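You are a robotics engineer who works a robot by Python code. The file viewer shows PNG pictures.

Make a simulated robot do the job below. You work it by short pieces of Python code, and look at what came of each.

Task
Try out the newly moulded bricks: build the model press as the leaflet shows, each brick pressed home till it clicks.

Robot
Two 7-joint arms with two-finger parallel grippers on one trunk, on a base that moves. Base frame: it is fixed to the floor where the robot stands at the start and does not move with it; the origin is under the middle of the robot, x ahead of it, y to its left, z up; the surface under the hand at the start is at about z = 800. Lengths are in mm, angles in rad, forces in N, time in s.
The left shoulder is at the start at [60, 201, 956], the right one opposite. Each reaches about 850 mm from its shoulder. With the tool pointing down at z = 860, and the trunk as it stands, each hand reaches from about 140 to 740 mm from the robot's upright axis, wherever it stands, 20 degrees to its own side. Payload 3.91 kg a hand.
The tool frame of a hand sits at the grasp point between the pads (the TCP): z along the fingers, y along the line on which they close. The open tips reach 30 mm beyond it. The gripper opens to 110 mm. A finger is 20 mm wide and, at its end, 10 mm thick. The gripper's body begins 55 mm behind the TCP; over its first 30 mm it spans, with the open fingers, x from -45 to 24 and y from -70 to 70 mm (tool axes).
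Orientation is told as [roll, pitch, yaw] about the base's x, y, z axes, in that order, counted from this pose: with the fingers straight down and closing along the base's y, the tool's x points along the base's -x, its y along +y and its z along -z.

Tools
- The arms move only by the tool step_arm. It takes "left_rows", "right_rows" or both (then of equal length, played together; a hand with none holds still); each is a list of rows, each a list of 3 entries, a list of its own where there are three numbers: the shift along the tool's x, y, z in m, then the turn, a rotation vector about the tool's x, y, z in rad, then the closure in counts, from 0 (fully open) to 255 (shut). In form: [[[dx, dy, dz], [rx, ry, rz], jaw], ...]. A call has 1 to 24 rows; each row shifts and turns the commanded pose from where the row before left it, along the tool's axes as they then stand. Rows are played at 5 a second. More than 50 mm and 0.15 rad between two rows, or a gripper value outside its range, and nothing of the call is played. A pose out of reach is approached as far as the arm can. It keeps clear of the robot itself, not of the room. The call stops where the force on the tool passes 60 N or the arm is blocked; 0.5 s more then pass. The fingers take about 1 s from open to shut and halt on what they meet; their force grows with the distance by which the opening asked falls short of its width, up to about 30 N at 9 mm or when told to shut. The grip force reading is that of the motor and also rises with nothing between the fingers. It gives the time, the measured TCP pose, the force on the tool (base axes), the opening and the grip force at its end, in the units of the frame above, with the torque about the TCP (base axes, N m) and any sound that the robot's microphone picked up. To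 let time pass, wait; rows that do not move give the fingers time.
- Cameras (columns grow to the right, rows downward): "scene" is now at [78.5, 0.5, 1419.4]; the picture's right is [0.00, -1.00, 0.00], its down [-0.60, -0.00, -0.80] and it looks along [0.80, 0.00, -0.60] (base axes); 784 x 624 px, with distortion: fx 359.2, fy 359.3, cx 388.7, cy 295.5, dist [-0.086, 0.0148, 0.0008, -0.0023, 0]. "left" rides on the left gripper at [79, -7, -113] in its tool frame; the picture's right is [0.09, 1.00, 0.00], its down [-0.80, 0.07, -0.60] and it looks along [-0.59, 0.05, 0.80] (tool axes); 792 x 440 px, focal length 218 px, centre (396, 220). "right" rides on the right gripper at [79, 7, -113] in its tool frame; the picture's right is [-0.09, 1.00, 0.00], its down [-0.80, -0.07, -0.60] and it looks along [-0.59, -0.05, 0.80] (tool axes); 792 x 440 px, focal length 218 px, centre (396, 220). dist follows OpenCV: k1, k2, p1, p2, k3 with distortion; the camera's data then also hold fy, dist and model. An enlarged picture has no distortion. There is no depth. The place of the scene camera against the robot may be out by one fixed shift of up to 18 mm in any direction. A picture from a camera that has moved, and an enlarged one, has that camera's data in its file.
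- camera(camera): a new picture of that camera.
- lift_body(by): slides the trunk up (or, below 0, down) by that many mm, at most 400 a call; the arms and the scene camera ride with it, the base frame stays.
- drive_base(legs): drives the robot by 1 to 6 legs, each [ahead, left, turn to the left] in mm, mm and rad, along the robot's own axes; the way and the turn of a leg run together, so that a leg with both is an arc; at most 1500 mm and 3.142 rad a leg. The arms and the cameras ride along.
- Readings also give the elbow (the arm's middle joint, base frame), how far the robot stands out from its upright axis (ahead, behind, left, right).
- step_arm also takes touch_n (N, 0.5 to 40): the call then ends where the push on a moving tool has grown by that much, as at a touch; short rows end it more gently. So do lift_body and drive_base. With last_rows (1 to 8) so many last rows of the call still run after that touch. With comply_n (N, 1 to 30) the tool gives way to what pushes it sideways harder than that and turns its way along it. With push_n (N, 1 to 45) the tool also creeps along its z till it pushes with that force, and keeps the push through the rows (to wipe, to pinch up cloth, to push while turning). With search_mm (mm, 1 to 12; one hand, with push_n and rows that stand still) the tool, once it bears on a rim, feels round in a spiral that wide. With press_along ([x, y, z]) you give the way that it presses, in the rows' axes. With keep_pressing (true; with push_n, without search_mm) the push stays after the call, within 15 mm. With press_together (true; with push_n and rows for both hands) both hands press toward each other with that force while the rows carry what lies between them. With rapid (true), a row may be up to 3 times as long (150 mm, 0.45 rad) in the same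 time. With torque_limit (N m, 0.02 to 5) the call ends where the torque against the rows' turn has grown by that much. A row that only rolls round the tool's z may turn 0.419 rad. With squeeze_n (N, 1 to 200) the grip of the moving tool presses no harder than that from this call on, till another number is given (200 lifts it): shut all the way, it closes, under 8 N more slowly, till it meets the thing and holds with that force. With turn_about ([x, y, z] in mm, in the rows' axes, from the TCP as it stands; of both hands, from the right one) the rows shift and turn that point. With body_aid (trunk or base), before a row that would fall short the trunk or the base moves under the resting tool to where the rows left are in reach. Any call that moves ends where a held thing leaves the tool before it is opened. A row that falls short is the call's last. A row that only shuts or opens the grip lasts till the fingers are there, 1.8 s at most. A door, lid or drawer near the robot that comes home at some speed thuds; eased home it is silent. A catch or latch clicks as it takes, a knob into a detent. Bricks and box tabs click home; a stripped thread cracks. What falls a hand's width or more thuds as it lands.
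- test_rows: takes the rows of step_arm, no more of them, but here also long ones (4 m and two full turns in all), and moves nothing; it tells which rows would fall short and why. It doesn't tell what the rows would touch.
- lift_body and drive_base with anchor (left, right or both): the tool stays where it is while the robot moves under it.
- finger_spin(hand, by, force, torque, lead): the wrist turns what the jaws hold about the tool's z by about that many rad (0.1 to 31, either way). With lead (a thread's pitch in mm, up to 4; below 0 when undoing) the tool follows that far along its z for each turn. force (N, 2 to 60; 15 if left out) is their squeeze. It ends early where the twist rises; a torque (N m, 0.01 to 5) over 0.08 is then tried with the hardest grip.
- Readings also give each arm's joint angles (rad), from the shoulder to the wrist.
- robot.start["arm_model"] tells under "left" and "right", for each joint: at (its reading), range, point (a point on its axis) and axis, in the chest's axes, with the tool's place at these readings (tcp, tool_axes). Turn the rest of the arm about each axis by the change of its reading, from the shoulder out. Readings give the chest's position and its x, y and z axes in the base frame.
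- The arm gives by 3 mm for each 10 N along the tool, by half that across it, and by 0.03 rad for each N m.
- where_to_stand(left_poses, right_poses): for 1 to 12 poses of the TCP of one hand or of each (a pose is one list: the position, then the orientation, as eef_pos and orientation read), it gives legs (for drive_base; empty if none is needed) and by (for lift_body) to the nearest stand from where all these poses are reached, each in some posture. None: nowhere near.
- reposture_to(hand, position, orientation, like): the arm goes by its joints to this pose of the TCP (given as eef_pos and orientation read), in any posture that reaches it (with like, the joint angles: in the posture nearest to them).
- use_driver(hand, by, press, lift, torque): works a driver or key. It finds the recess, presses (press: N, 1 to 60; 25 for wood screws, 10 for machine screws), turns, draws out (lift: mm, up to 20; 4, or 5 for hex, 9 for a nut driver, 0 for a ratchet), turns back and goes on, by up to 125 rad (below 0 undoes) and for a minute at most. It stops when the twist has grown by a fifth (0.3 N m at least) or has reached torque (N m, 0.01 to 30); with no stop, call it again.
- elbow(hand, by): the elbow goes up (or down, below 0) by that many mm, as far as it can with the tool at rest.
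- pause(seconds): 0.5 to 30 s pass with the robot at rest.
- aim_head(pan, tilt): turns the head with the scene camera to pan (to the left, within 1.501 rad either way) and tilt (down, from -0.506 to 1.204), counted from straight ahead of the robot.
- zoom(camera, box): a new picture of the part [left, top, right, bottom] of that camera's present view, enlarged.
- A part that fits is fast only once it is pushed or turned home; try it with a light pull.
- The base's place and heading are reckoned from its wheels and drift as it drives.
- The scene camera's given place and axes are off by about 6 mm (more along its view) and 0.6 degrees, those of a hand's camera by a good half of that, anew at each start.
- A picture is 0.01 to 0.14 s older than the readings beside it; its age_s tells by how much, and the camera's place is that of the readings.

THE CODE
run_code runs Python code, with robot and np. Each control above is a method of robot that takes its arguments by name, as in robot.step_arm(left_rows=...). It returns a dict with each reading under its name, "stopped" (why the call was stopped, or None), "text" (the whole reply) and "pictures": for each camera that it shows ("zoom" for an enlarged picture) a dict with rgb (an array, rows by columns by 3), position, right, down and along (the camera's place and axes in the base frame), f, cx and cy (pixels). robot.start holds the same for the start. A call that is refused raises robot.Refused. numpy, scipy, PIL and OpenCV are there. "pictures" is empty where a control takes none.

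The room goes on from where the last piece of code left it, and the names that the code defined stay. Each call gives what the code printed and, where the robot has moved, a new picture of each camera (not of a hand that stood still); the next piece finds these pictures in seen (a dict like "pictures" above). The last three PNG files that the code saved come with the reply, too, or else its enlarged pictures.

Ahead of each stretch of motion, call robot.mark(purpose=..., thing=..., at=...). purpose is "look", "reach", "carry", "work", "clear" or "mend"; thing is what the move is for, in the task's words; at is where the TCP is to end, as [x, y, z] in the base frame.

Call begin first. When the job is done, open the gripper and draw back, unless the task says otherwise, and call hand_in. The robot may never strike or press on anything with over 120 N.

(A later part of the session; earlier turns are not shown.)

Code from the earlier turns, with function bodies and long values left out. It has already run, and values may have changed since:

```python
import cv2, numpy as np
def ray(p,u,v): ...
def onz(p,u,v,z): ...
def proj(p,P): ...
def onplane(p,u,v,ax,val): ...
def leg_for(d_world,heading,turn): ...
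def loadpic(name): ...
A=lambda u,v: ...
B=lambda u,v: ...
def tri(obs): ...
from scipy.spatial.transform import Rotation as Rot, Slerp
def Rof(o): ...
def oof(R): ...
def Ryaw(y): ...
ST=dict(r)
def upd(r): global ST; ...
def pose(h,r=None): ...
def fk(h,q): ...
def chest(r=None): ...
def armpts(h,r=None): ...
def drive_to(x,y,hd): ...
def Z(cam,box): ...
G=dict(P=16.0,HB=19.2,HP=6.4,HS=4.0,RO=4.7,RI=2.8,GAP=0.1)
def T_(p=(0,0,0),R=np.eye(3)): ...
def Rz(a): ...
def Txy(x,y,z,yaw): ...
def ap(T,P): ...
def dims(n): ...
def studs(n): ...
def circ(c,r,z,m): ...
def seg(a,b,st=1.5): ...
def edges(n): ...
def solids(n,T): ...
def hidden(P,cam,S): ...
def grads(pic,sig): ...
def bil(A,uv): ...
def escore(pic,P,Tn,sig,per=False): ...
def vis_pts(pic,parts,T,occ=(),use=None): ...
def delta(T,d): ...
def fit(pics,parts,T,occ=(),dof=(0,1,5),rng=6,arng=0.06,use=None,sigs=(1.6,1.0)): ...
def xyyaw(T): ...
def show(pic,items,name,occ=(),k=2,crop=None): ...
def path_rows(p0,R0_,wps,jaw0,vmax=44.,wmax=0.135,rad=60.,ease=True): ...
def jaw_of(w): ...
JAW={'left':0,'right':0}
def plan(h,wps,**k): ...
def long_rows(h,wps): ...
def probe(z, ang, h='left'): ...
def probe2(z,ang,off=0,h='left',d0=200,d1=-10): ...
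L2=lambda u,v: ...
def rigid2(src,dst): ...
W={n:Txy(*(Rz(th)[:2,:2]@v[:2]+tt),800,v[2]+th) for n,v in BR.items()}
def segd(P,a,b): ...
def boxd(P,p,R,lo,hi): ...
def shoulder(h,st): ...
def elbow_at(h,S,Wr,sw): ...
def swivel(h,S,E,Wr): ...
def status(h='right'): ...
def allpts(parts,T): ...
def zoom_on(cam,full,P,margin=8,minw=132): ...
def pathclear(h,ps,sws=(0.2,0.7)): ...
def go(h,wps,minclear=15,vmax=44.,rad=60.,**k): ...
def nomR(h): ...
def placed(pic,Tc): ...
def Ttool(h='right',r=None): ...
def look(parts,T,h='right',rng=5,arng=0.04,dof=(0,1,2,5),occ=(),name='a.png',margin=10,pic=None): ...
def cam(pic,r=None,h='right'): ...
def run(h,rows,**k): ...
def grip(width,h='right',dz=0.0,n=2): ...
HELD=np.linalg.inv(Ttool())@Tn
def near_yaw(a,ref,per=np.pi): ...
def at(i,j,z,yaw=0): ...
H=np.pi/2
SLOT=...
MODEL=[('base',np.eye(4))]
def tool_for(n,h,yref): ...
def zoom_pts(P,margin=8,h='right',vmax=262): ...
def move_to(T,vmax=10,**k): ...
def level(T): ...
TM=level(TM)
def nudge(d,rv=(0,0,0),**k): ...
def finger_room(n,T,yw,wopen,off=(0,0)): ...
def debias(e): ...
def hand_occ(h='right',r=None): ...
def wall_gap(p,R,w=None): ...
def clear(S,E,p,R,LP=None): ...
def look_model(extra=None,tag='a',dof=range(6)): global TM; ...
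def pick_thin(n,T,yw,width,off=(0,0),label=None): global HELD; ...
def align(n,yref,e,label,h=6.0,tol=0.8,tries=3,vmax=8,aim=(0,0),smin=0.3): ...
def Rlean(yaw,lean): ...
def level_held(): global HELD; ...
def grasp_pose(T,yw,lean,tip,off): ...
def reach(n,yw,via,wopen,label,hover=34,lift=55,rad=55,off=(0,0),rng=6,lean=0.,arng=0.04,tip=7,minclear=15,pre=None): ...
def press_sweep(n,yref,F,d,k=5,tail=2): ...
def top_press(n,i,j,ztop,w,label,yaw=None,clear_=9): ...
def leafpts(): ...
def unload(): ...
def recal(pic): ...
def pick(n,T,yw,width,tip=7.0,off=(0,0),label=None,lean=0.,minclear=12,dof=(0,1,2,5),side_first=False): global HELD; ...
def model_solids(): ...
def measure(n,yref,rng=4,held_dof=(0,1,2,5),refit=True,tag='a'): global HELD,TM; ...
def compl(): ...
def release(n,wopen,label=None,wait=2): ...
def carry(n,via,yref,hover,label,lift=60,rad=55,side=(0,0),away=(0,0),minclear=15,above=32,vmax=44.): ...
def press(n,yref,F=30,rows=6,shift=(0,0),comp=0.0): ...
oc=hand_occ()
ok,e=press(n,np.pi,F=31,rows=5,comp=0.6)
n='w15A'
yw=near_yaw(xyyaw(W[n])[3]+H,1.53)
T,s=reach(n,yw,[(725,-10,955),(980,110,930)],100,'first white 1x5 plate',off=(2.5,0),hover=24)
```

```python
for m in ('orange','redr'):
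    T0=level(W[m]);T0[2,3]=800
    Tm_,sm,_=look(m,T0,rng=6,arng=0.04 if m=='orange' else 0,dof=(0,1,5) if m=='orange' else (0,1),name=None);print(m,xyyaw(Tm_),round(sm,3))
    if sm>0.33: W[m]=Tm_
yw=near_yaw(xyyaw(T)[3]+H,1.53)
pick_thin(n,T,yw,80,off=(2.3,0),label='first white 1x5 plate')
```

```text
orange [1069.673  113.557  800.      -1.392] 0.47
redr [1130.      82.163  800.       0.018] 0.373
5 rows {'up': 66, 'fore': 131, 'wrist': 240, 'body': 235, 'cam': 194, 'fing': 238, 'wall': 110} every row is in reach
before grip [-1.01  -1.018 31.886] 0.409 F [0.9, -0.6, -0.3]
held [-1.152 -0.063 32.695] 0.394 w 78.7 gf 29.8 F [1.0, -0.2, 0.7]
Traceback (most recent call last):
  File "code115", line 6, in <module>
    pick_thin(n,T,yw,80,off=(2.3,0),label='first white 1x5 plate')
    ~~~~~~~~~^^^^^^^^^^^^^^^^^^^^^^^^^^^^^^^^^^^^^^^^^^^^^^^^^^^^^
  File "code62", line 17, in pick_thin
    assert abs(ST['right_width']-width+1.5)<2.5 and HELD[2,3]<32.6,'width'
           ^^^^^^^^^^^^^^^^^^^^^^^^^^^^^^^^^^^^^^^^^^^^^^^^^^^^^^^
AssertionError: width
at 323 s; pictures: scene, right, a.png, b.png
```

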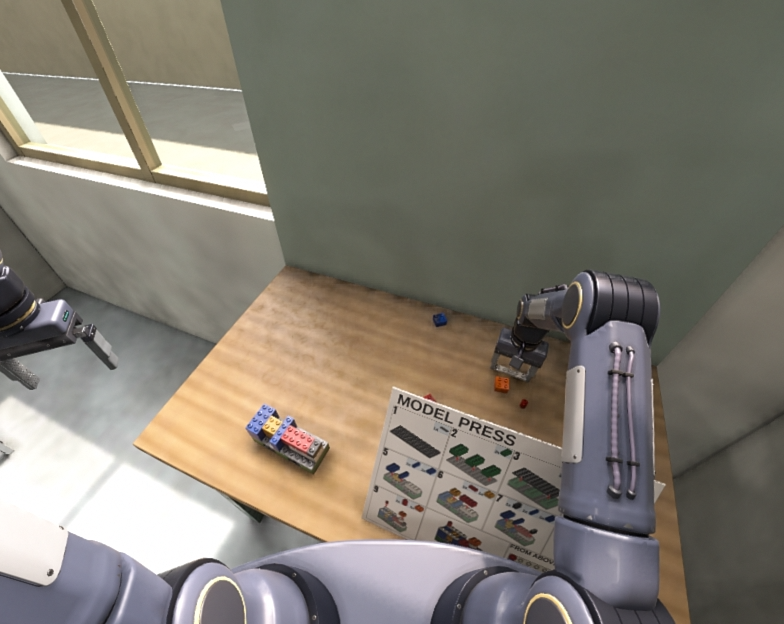

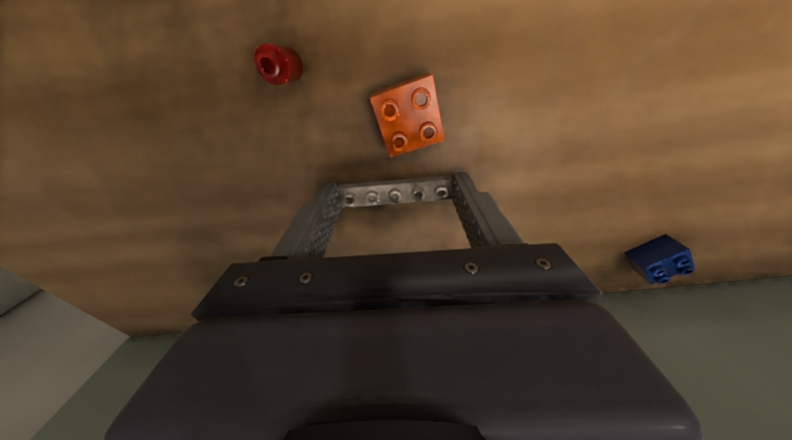

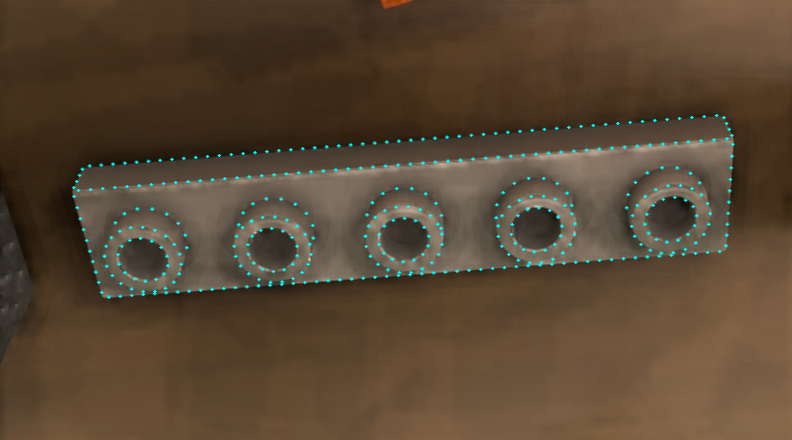

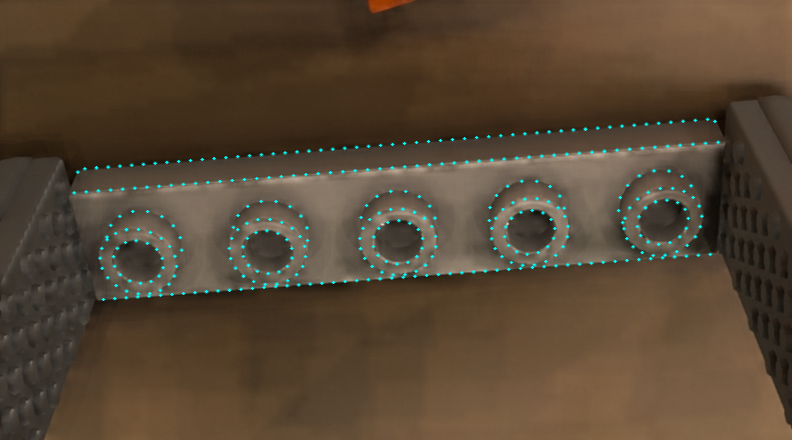

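```python
e,s=carry(n,[(960,110,930),(725,-10,960)],H,13,'first white 1x5 plate',lift=60)
```

```text
19 rows {'up': 75, 'fore': 111, 'wrist': 132, 'body': 116, 'cam': 78, 'fing': 137, 'wall': 108} every row is in reach
right t 327.8 tcp [ 631.3 -230.4  915.5] ori [0.005, 0.005, 1.564] F [-0.6, 1.1, -0.5] w 78.7 gf 29.8 
  q [-1.051, 1.403, -0.264, 1.065, 0.084, 0.972, 1.307] swivel -0.07 chest z 1144.9 {'up': 168, 'fore': 174, 'wrist': 205, 'body': 179, 'cam': 245, 'fing': 184, 'wall': 485}
model [ 671.804 -211.014  800.541   -0.051] 0.405 held [-1.291 -0.019 32.89 ] 0.451 | off seat [ 0.54  3.65 11.66] [-0.003  0.005  0.044]
at 328 s; pictures: scene, right, a.png
```

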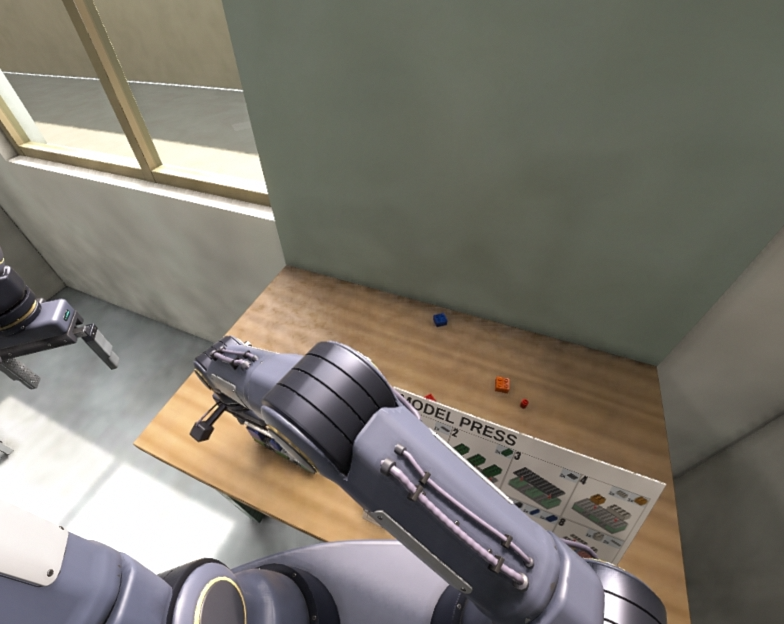

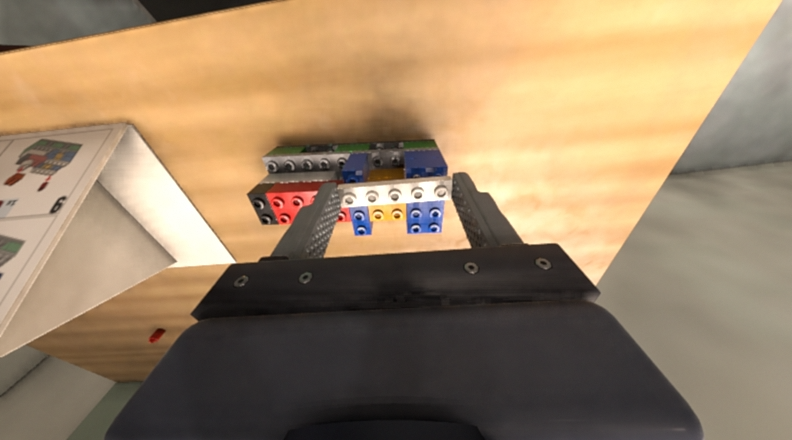

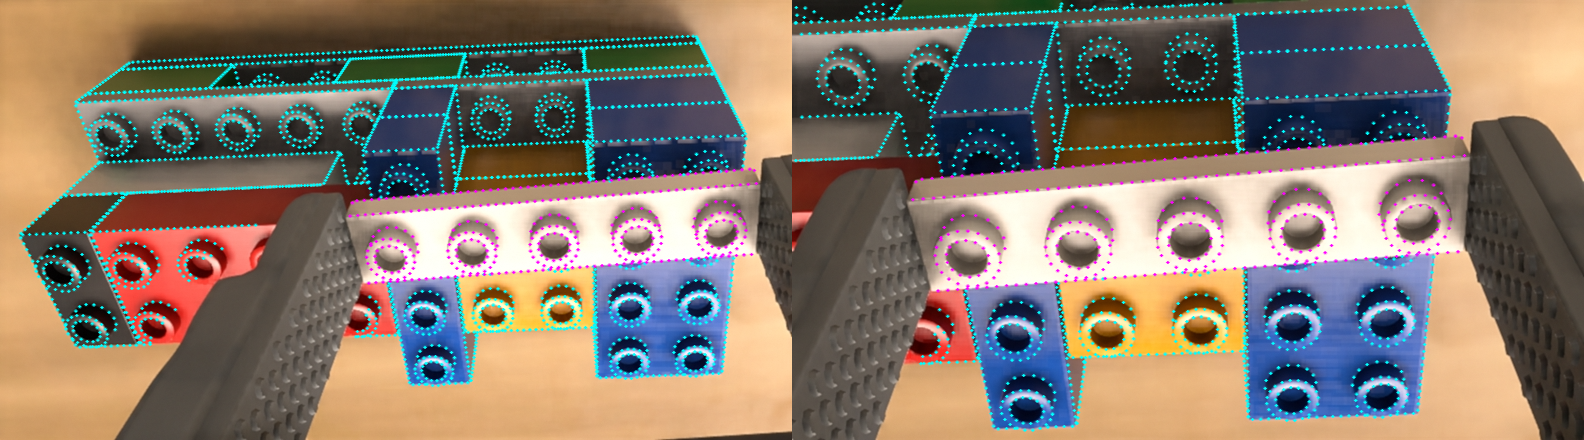

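```python
robot.mark(purpose='work',thing='first white 1x5 plate',at=tool_for(n,0,H)[:3,3].round(1).tolist())
move_to(tool_for(n,7.0,H),vmax=5)
e,s=measure(n,H,refit=False)
print(ST['right_contact_force'])
```

```text
model [ 670.825 -211.14   799.74    -0.053] 0.425 held [-1.291 -0.019 32.89 ] 0 | off seat [-1.46 -1.76  7.48] [ 0.007 -0.005  0.   ]
[-1.0, -0.6, 0.2]
at 329 s; pictures: scene, right, a.png
```

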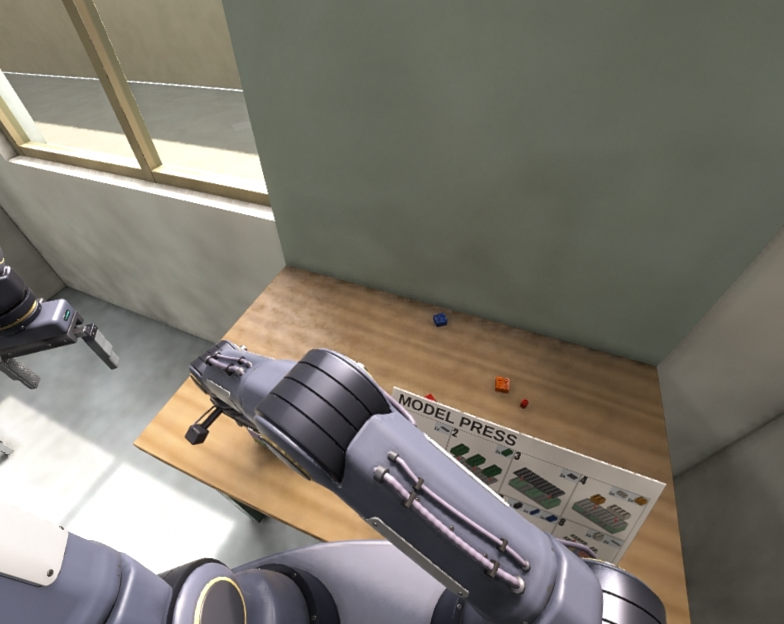

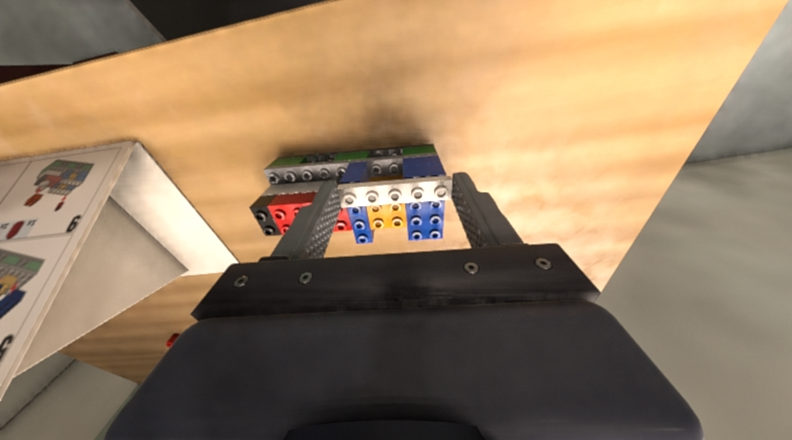

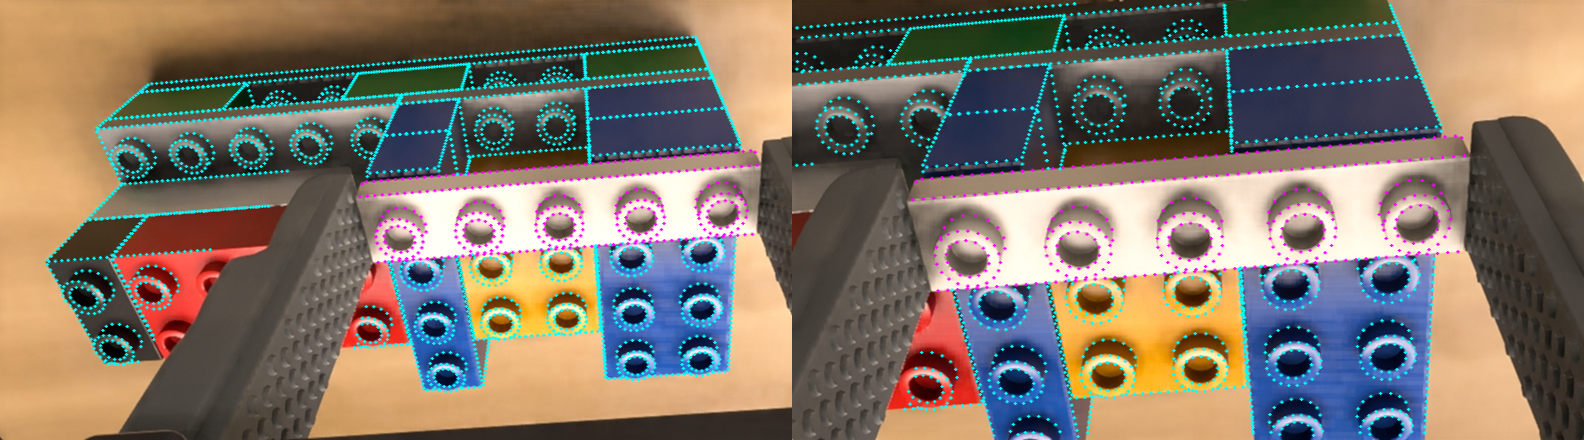

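```python
nudge([-e[0]*0.85,-e[1]*0.85,5.8-e[2]])
e,s=measure(n,H,refit=True)
print(ST['right_contact_force'])
```

```text
model [ 671.278 -212.479  798.06    -0.053] 0.424 held [-1.166 -0.    32.724] 0.45 | off seat [-0.2   0.89  4.72] [ 0.005 -0.003  0.001]
[0.8, -0.3, -0.6]
at 329 s; pictures: scene, right, a.png
```

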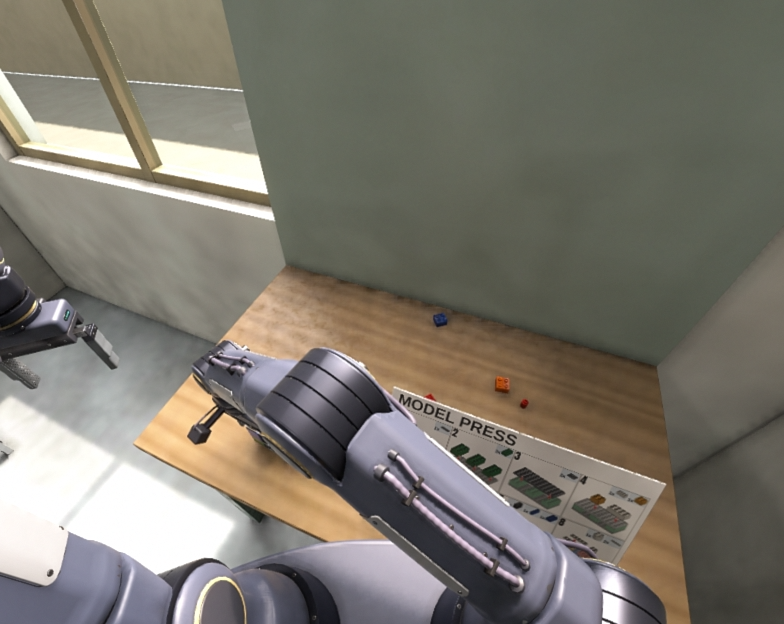

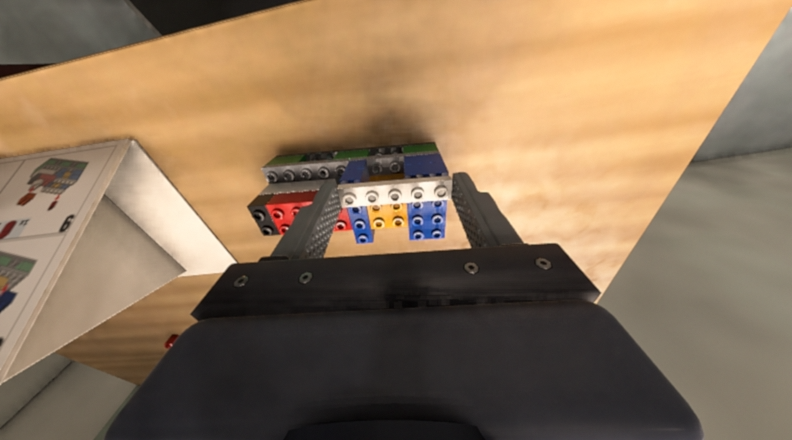

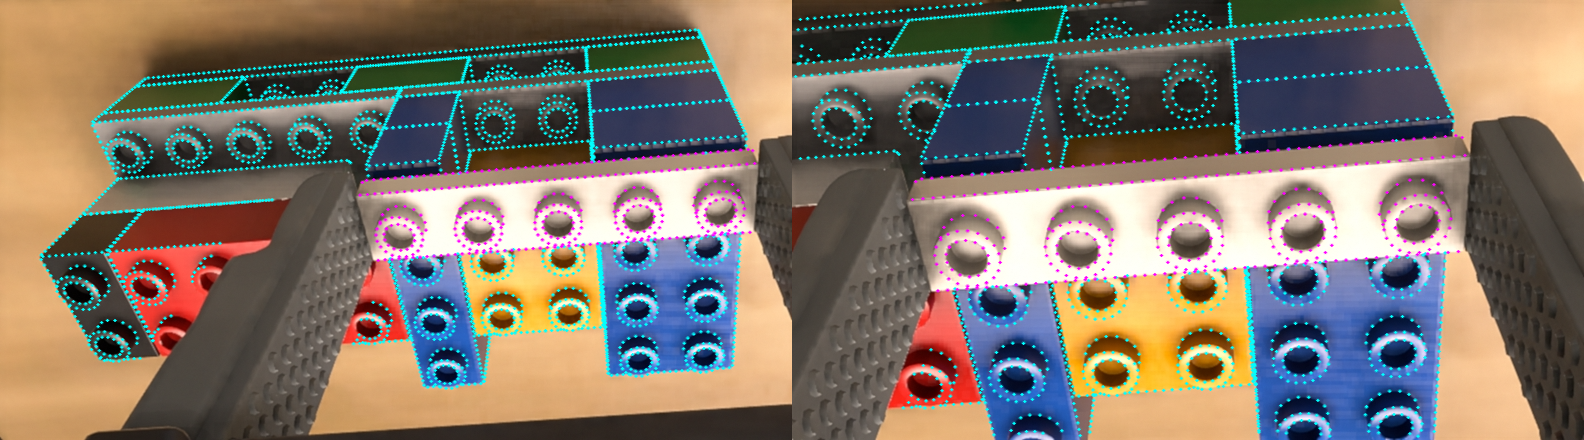

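```python
ok,e=press(n,H,F=31,shift=(0.15,-0.5),comp=1.0)
print(ok,e)
```

```text
>> ['heard: click']
F [4.9, 1.0, 29.8] M [0.05, -0.27, -0.11] t 330.7
model [ 671.19  -213.008  799.692   -0.054] 0.431 held [-1.389  0.012 30.251] 0.458 | off seat [-0.12  0.24 -0.53] [ 0.01  -0.003 -0.002]
True [-0.118  0.24  -0.531  0.01  -0.003 -0.002]
at 331 s; pictures: scene, right, a.png
```

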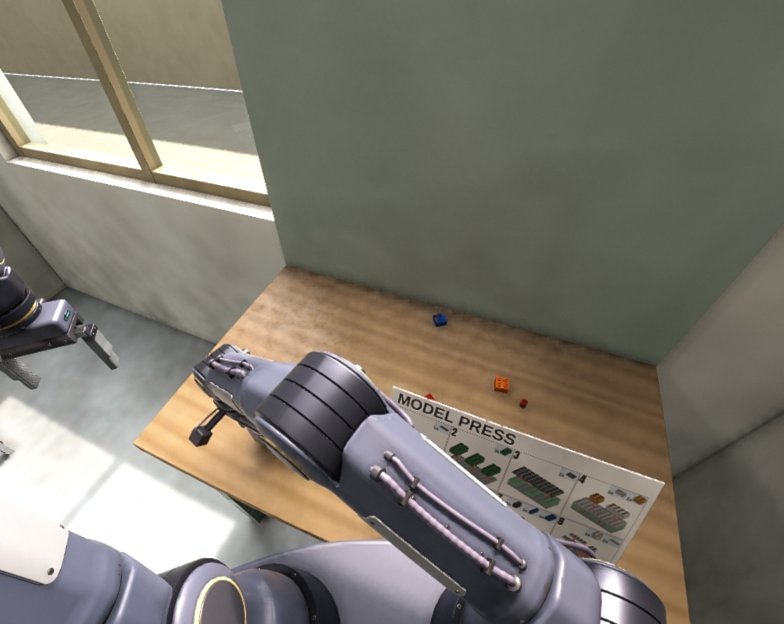

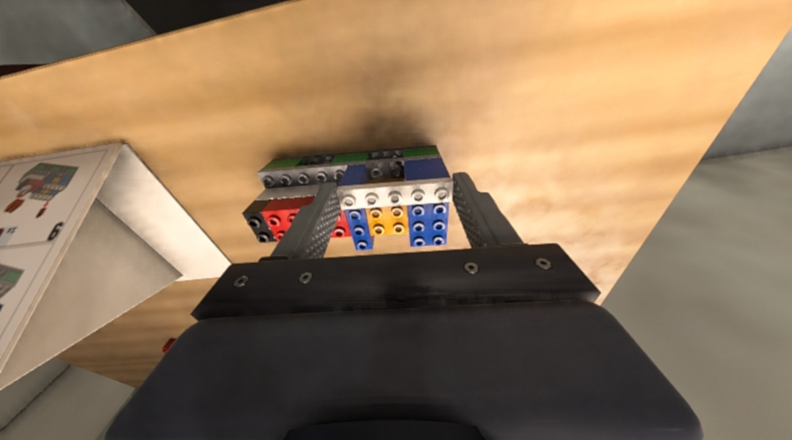

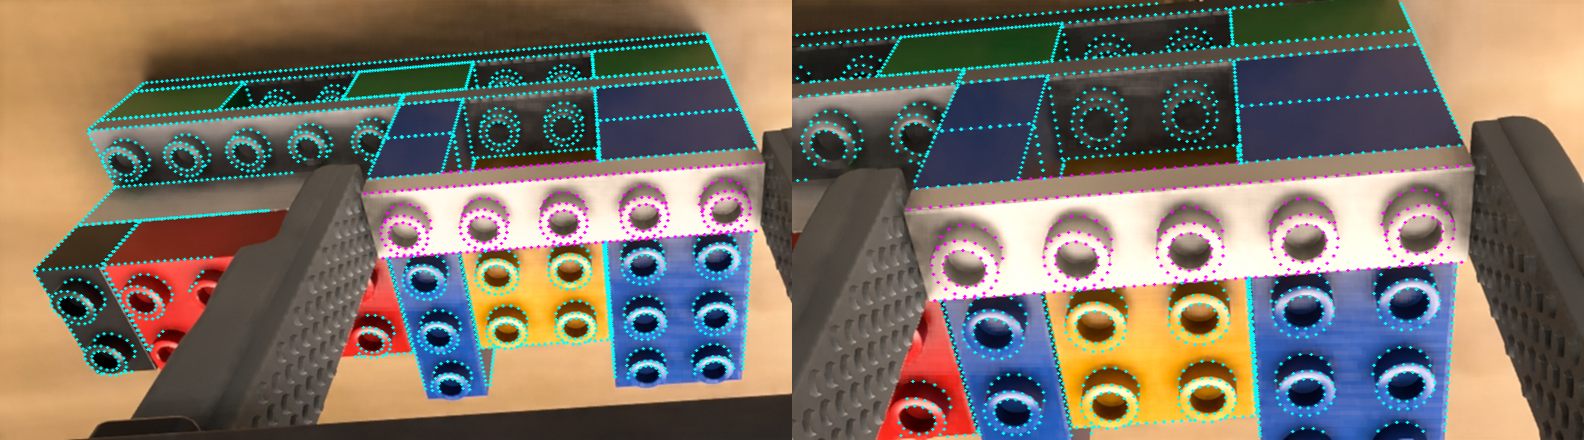

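```python
def release2(n,wopen,label=None,up=1.2):
    F=ST['right_contact_force'][2];j=jaw_of(wopen)
    p,R=pose('right');robot.mark(purpose='clear',thing=label or n,at=(p+[0,0,60]).round(1).tolist())
    rows=[[(R.T@np.array([0,0,max(F-1,0)*compl()/1000])).tolist(),[0,0,0],JAW['right']],[[0,0,0],[0,0,0],j],[(R.T@np.array([0,0,up/1000])).tolist(),[0,0,0],j]]
    r=run('right',rows);print('released: w',ST['right_width'],'F',ST['right_contact_force'],'dz',round(ST['right_eef_pos'][2]-p[2],1))
    if n not in [m[0] for m in MODEL]: MODEL.append((n,SLOT[n]))
release2('w15A',98,'first white 1x5 plate')
look_model()
def dry_reach(n,yw,via,wopen,hover=34,lift=55,rad=55,off=(0,0),lean=0.,tip=7,pre=None):
    g,Rg=grasp_pose(level(W[n]),yw,lean,tip,off);g[2]+=800-W[n][2,3];p,R=pose('right');J=JAW['right']
    P=[p+[0,0,lift]]+[np.array(v,float) for v in via]+[g+[0,0,hover+28]+(0 if pre is None else np.array(pre))]
    S=np.concatenate([[0],np.cumsum(np.linalg.norm(np.diff(P,axis=0),axis=1))]);sl=Slerp([0,S[-1]],Rot.from_matrix([R,Rg]))
    wps=[(P[0],R,J)]+[(q,sl(s).as_matrix(),jaw_of(wopen)) for q,s in zip(P[1:],S[1:])]+[(g+[0,0,hover]+(0 if pre is None else np.array(pre)*0.5),Rg,jaw_of(wopen))]
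    rows,ps=plan('right',wps,vmax=44.,rad=rad);print(len(rows),pathclear('right',ps),robot.test_rows(right_rows=rows[:24])['text'],'grasp',pathclear('right',[(g-[0,0,6],Rg)]))
n='w15B';yw=near_yaw(xyyaw(W[n])[3]+H,2.62);print(yw)
dry_reach(n,yw,[(725,-10,960),(1050,60,935),(1330,30,925)],100,hover=24,off=(-2.3,0),lift=45)
```

```text
released: w 98.1 F [0.1, -0.1, 0.8] dz 1.9
model [ 671.372 -210.177  800.298   -0.05 ] 0.436 tcp in model [-39.079 -24.903 101.402]
2.6267799792425905
26 {'up': 110, 'fore': 51, 'wrist': 61, 'body': 68, 'cam': 51, 'fing': 52, 'wall': 208} every row is in reach grasp {'up': 147, 'fore': 46, 'wrist': 65, 'body': 87, 'cam': 138, 'fing': 44, 'wall': 326}
at 332 s; pictures: scene, right, a.png
```

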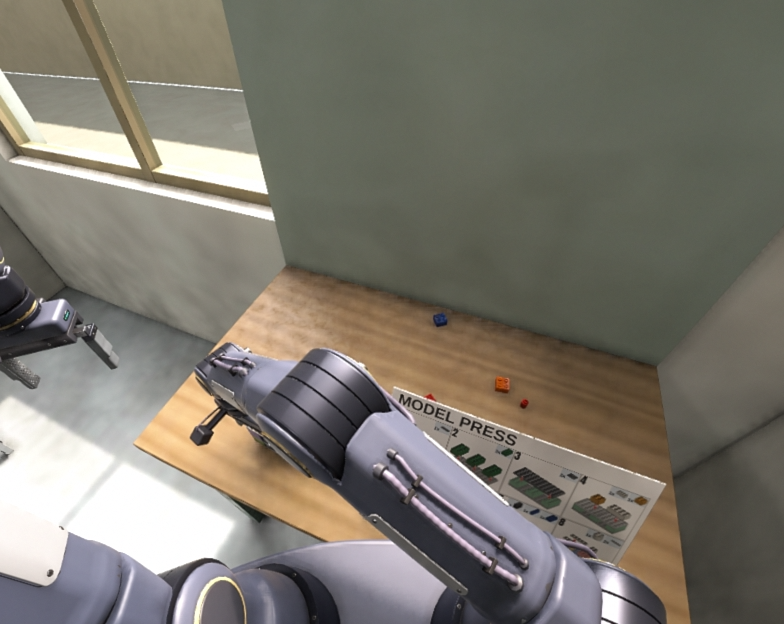

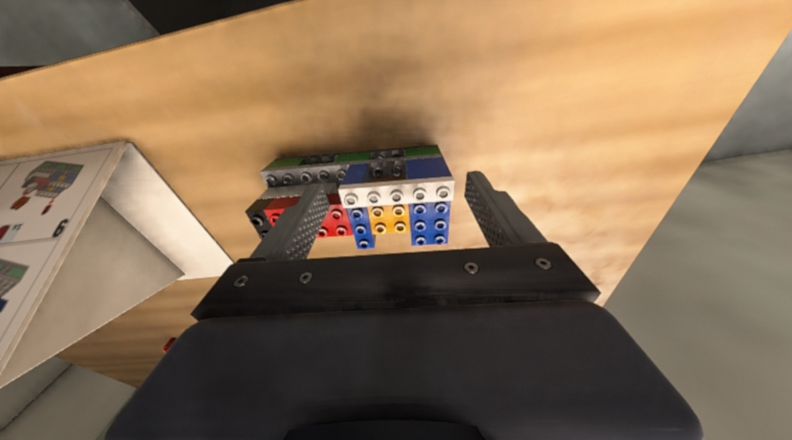

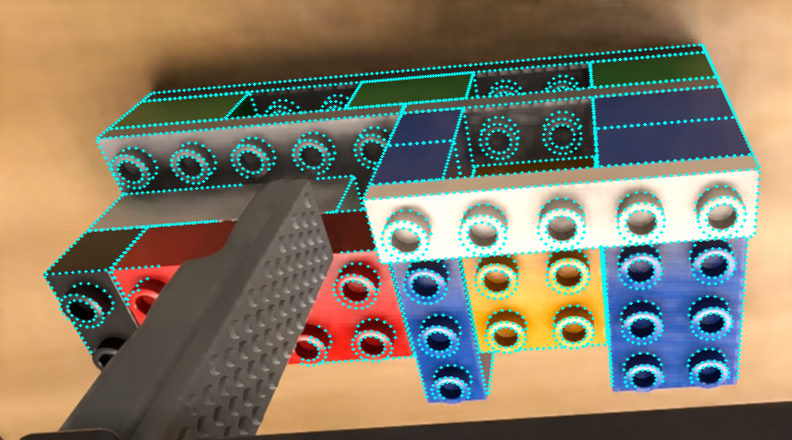

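```python
def reach(n,yw,via,wopen,label,hover=34,lift=55,rad=55,off=(0,0),rng=6,lean=0.,arng=0.04,tip=7,minclear=15,pre=None,vmax=44.,dry=False):
    g,Rg=grasp_pose(level(W[n]),yw,lean,tip,off);g[2]+=800-W[n][2,3];p,R=pose('right');J=JAW['right']
    P=[p+[0,0,lift]]+[np.array(v,float) for v in via]+[g+[0,0,hover+28]+(0 if pre is None else np.array(pre))]
    S=np.concatenate([[0],np.cumsum(np.linalg.norm(np.diff(P,axis=0),axis=1))]);sl=Slerp([0,S[-1]],Rot.from_matrix([R,Rg]))
    wps=[(P[0],R,J)]+[(q,sl(s).as_matrix(),jaw_of(wopen)) for q,s in zip(P[1:],S[1:])]+[(g+[0,0,hover]+(0 if pre is None else np.array(pre)*0.5),Rg,jaw_of(wopen))]
    if dry:
        rows,ps=plan('right',wps,vmax=vmax,rad=rad);print(len(rows),pathclear('right',ps),robot.test_rows(right_rows=rows[:24])['text']);return rows,ps
    robot.mark(purpose='reach',thing=label,at=g.round(1).tolist())
    r=go('right',wps,rad=rad,minclear=minclear,vmax=vmax);status();assert not r['stopped']
    T0=level(W[n]);T0[2,3]=800
    T,s,pic=look(n,T0,rng=rng,arng=arng);print(n,xyyaw(T),round(s,3),ap(np.linalg.inv(Ttool()),T[:3,3]),finger_room(n,T,yw,wopen,off));return T,s
via=[(735,-10,960),(1050,55,935),(1320,25,920)]
rows,ps=reach(n,yw,via,100,'',hover=24,off=(-2.3,0),lift=50,vmax=49,dry=True)
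print([p.round(0).tolist() for p,R in ps[:4]])
T,s=reach(n,yw,via,100,'second white 1x5 plate',hover=24,off=(-2.3,0),lift=50,vmax=49)
```

```text
23 {'up': 111, 'fore': 51, 'wrist': 61, 'body': 68, 'cam': 47, 'fing': 52, 'wall': 212} every row is in reach
[[631.0, -233.0, 926.0], [640.0, -213.0, 952.0], [660.0, -170.0, 954.0], [681.0, -127.0, 956.0]]
23 rows {'up': 111, 'fore': 51, 'wrist': 61, 'body': 68, 'cam': 47, 'fing': 52, 'wall': 212} every row is in reach
right t 337.7 tcp [1389.1  -61.8  859.3] ori [-0.001, -0.002, 2.627] F [-0.3, 0.2, 1.1] w 99.2 gf 0.0 
  q [0.946, 0.585, -0.096, 1.934, -0.377, 0.347, -1.351] swivel 0.13 chest z 1143.3 {'up': 154, 'fore': 48, 'wrist': 58, 'body': 74, 'cam': 130, 'fing': 50, 'wall': 328}
w15B [1390.871  -60.799  801.269   -2.086] 0.47 [ 1.165 -1.685 58.03 ] {}
at 338 s; pictures: scene, right, a.png
```

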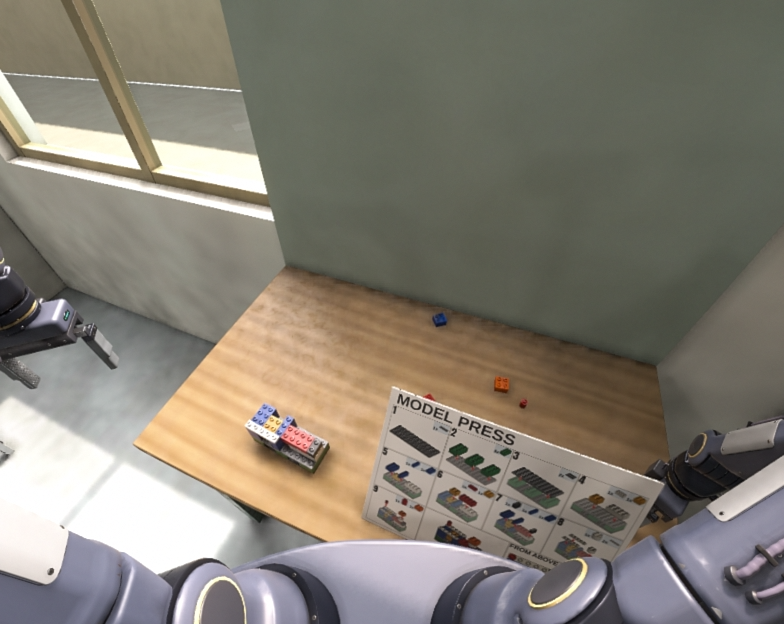

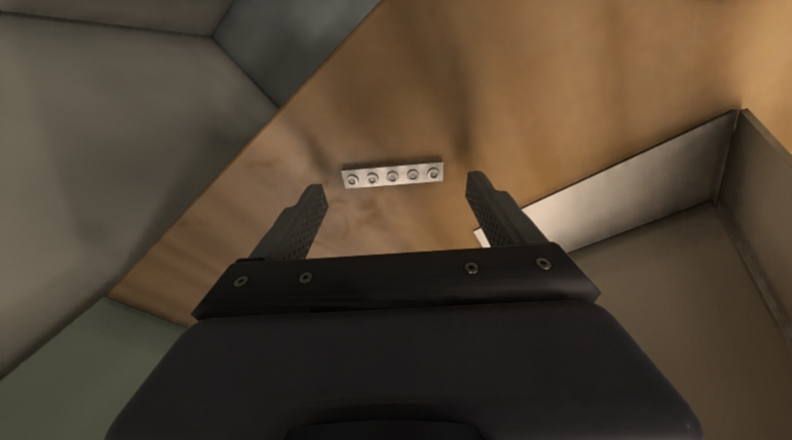

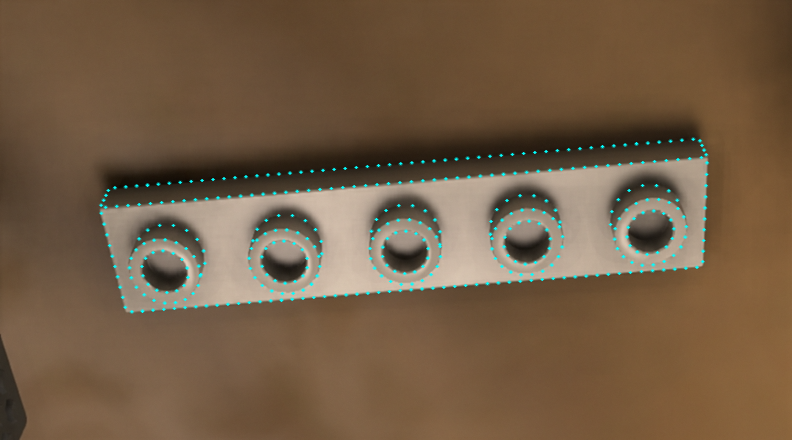

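```python
yw=near_yaw(xyyaw(T)[3]+H,2.62)
try:
    pick_thin(n,T,yw,80,off=(-2.5,0),label='second white 1x5 plate')
except AssertionError as ex: print('assert',ex)
status()
```

```text
5 rows {'up': 147, 'fore': 45, 'wrist': 59, 'body': 76, 'cam': 131, 'fing': 42, 'wall': 326} every row is in reach
before grip [ 3.642  2.884 33.388] 0.457 F [-0.4, -0.1, 0.4]
held [ 3.333  0.006 31.655] 0.458 w 79.1 gf 30.3 F [-0.2, -0.1, -0.1]
right t 340.2 tcp [1389.1  -55.4  831.3] ori [-0.001, 0.0, 2.629] F [-0.2, -0.1, -0.1] w 79.1 gf 30.3 
  q [0.942, 0.668, -0.108, 1.892, -0.384, 0.304, -1.335] swivel 0.12 chest z 1143.3 {'up': 144, 'fore': 46, 'wrist': 66, 'body': 87, 'cam': 139, 'fing': 43, 'wall': 322}
at 340 s; pictures: scene, right, a.png, b.png
```

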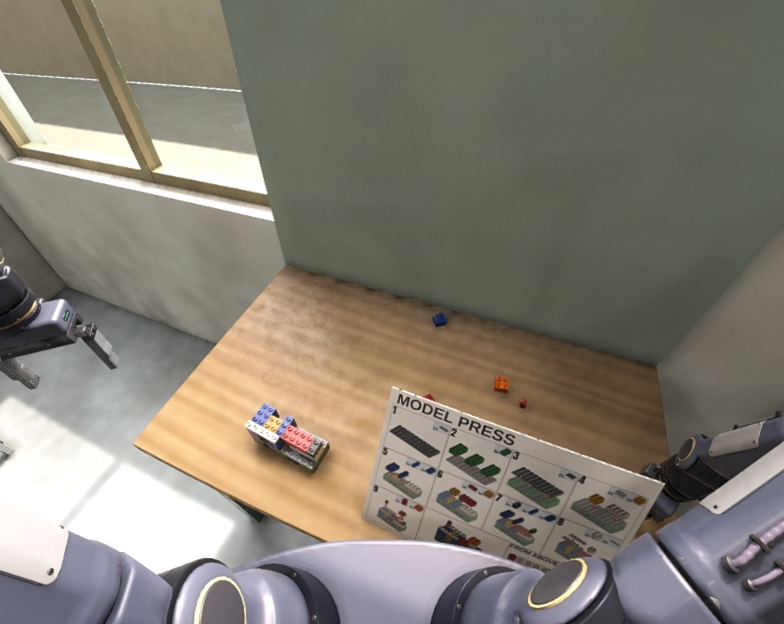

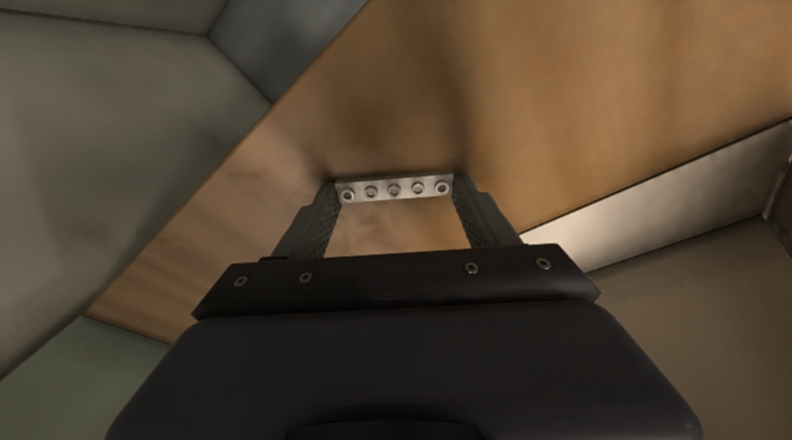

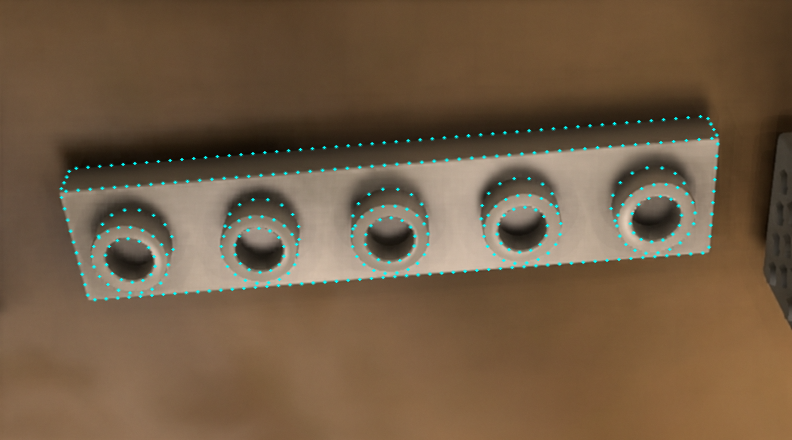

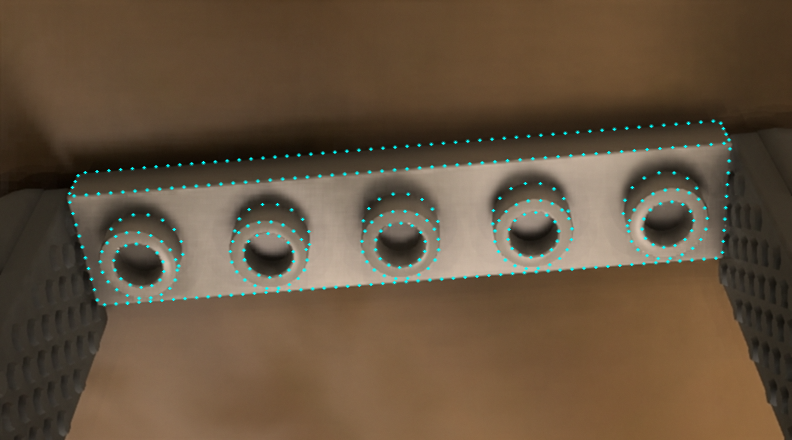

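```python
e,s=carry(n,[(1320,30,920),(1050,60,935),(735,-5,960)],H,12,'second white 1x5 plate',lift=55,vmax=48,away=(0,10))
```

```text
23 rows {'up': 108, 'fore': 53, 'wrist': 66, 'body': 77, 'cam': 52, 'fing': 48, 'wall': 208} every row is in reach
right t 345.9 tcp [ 634.2 -181.7  915.1] ori [0.006, 0.001, 1.524] F [0.4, -0.1, 0.8] w 79.1 gf 30.0 
  q [-0.956, 1.412, -0.26, 1.004, 0.045, 1.0, 1.285] swivel -0.04 chest z 1144.7 {'up': 168, 'fore': 150, 'wrist': 195, 'body': 175, 'cam': 230, 'fing': 181, 'wall': 437}
model [ 671.759 -210.583  800.525   -0.052] 0.436 held [ 3.289 -0.011 31.754] 0.43 | off seat [ 0.8  -0.48 12.42] [-0.001  0.006  0.005]
at 346 s; pictures: scene, right, a.png
```

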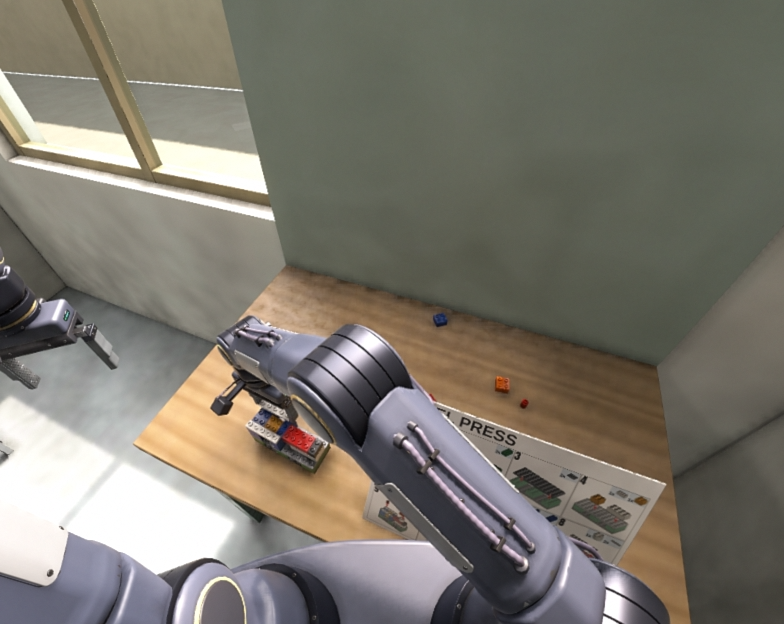

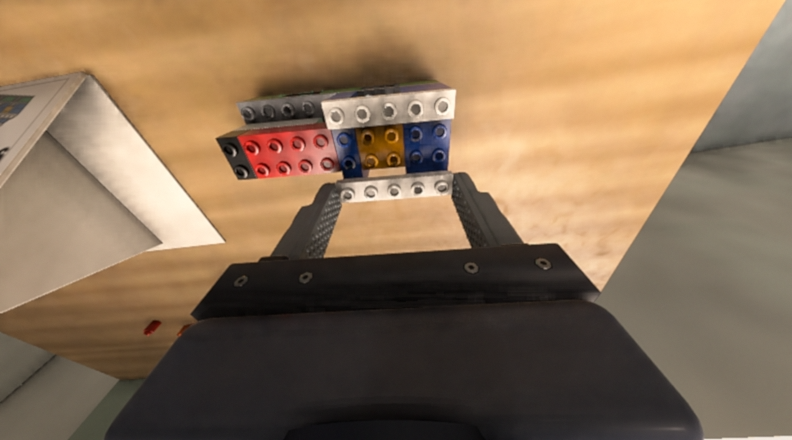

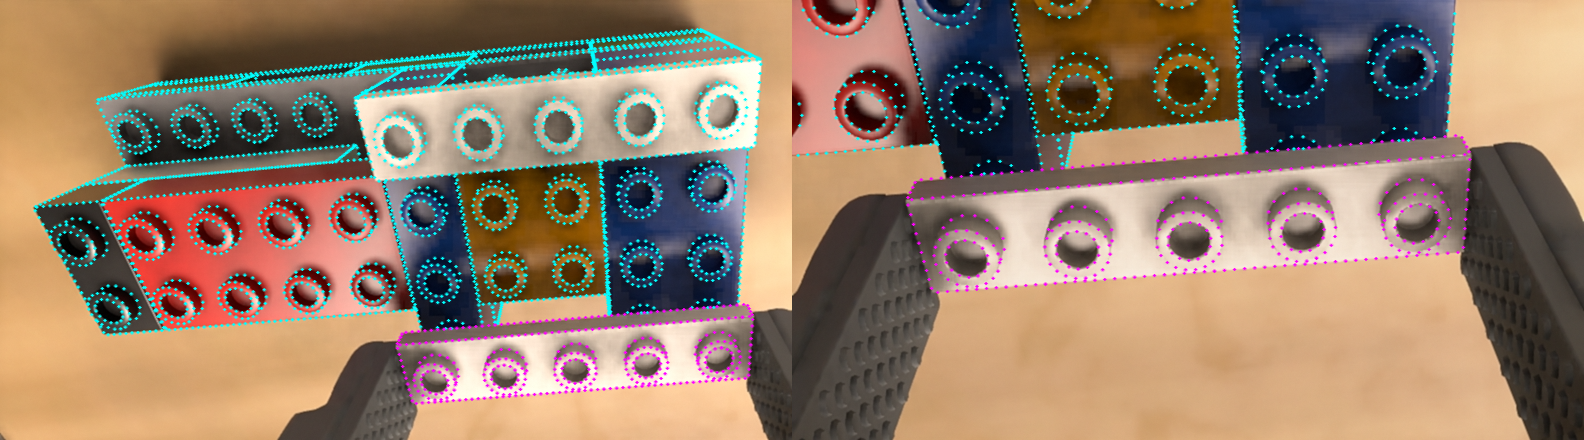

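```python
robot.mark(purpose='work',thing='second white 1x5 plate',at=tool_for(n,0,H)[:3,3].round(1).tolist())
p,R=pose('right');d=np.array([-e[0]*0.6,-e[1]*0.6,6.0-e[2]])
run('right',[[(R.T@d/2000).tolist(),(R.T@np.array([0,0,-e[5]*0.3])).tolist(),JAW['right']]]*2)
e,s=measure(n,H,refit=True)
print(ST['right_contact_force'])
```

```text
model [ 670.065 -209.875  799.801   -0.056] 0.435 held [ 3.341 -0.008 31.607] 0.428 | off seat [0.78 0.39 6.6 ] [-0.002  0.002 -0.004]
[0.2, -0.6, -0.6]
at 347 s; pictures: scene, right, a.png
```

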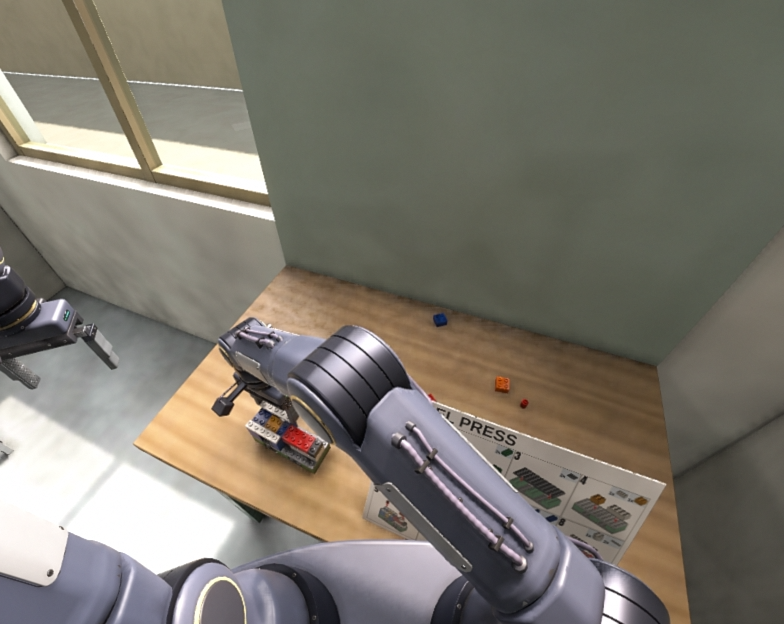

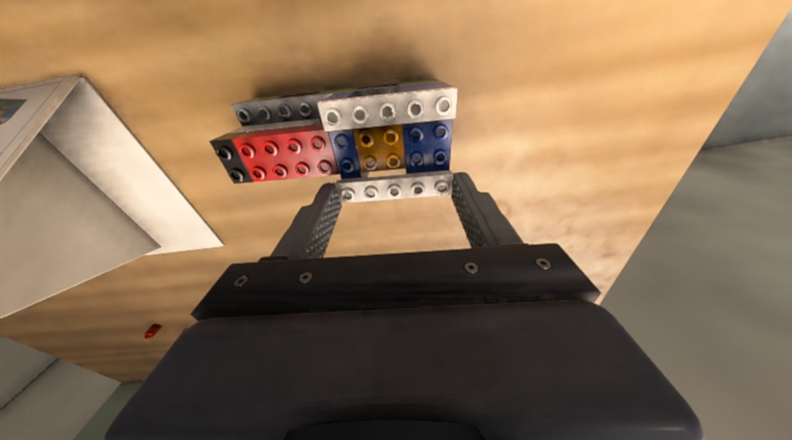

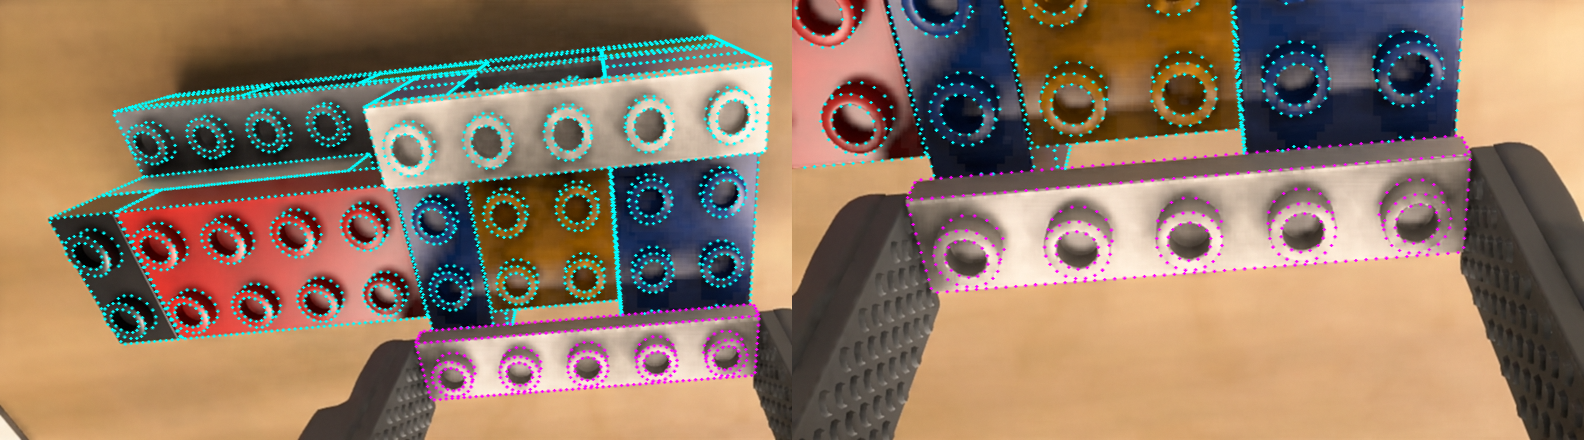

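```python
ok,e=press(n,H,F=31,shift=(-0.6,-0.25),comp=1.2)
print(ok,e)
```

```text
>> ['heard: click']
F [5.7, -0.7, 30.7] M [-0.08, -0.22, -0.01] t 348.0
model [ 670.672 -210.924  800.289   -0.06 ] 0.432 held [ 3.422 -0.029 30.263] 0.432 | off seat [ 0.09  0.32 -0.35] [-0.001  0.005  0.006]
True [ 0.086  0.321 -0.349 -0.001  0.005  0.006]
at 348 s; pictures: scene, right, a.png
```

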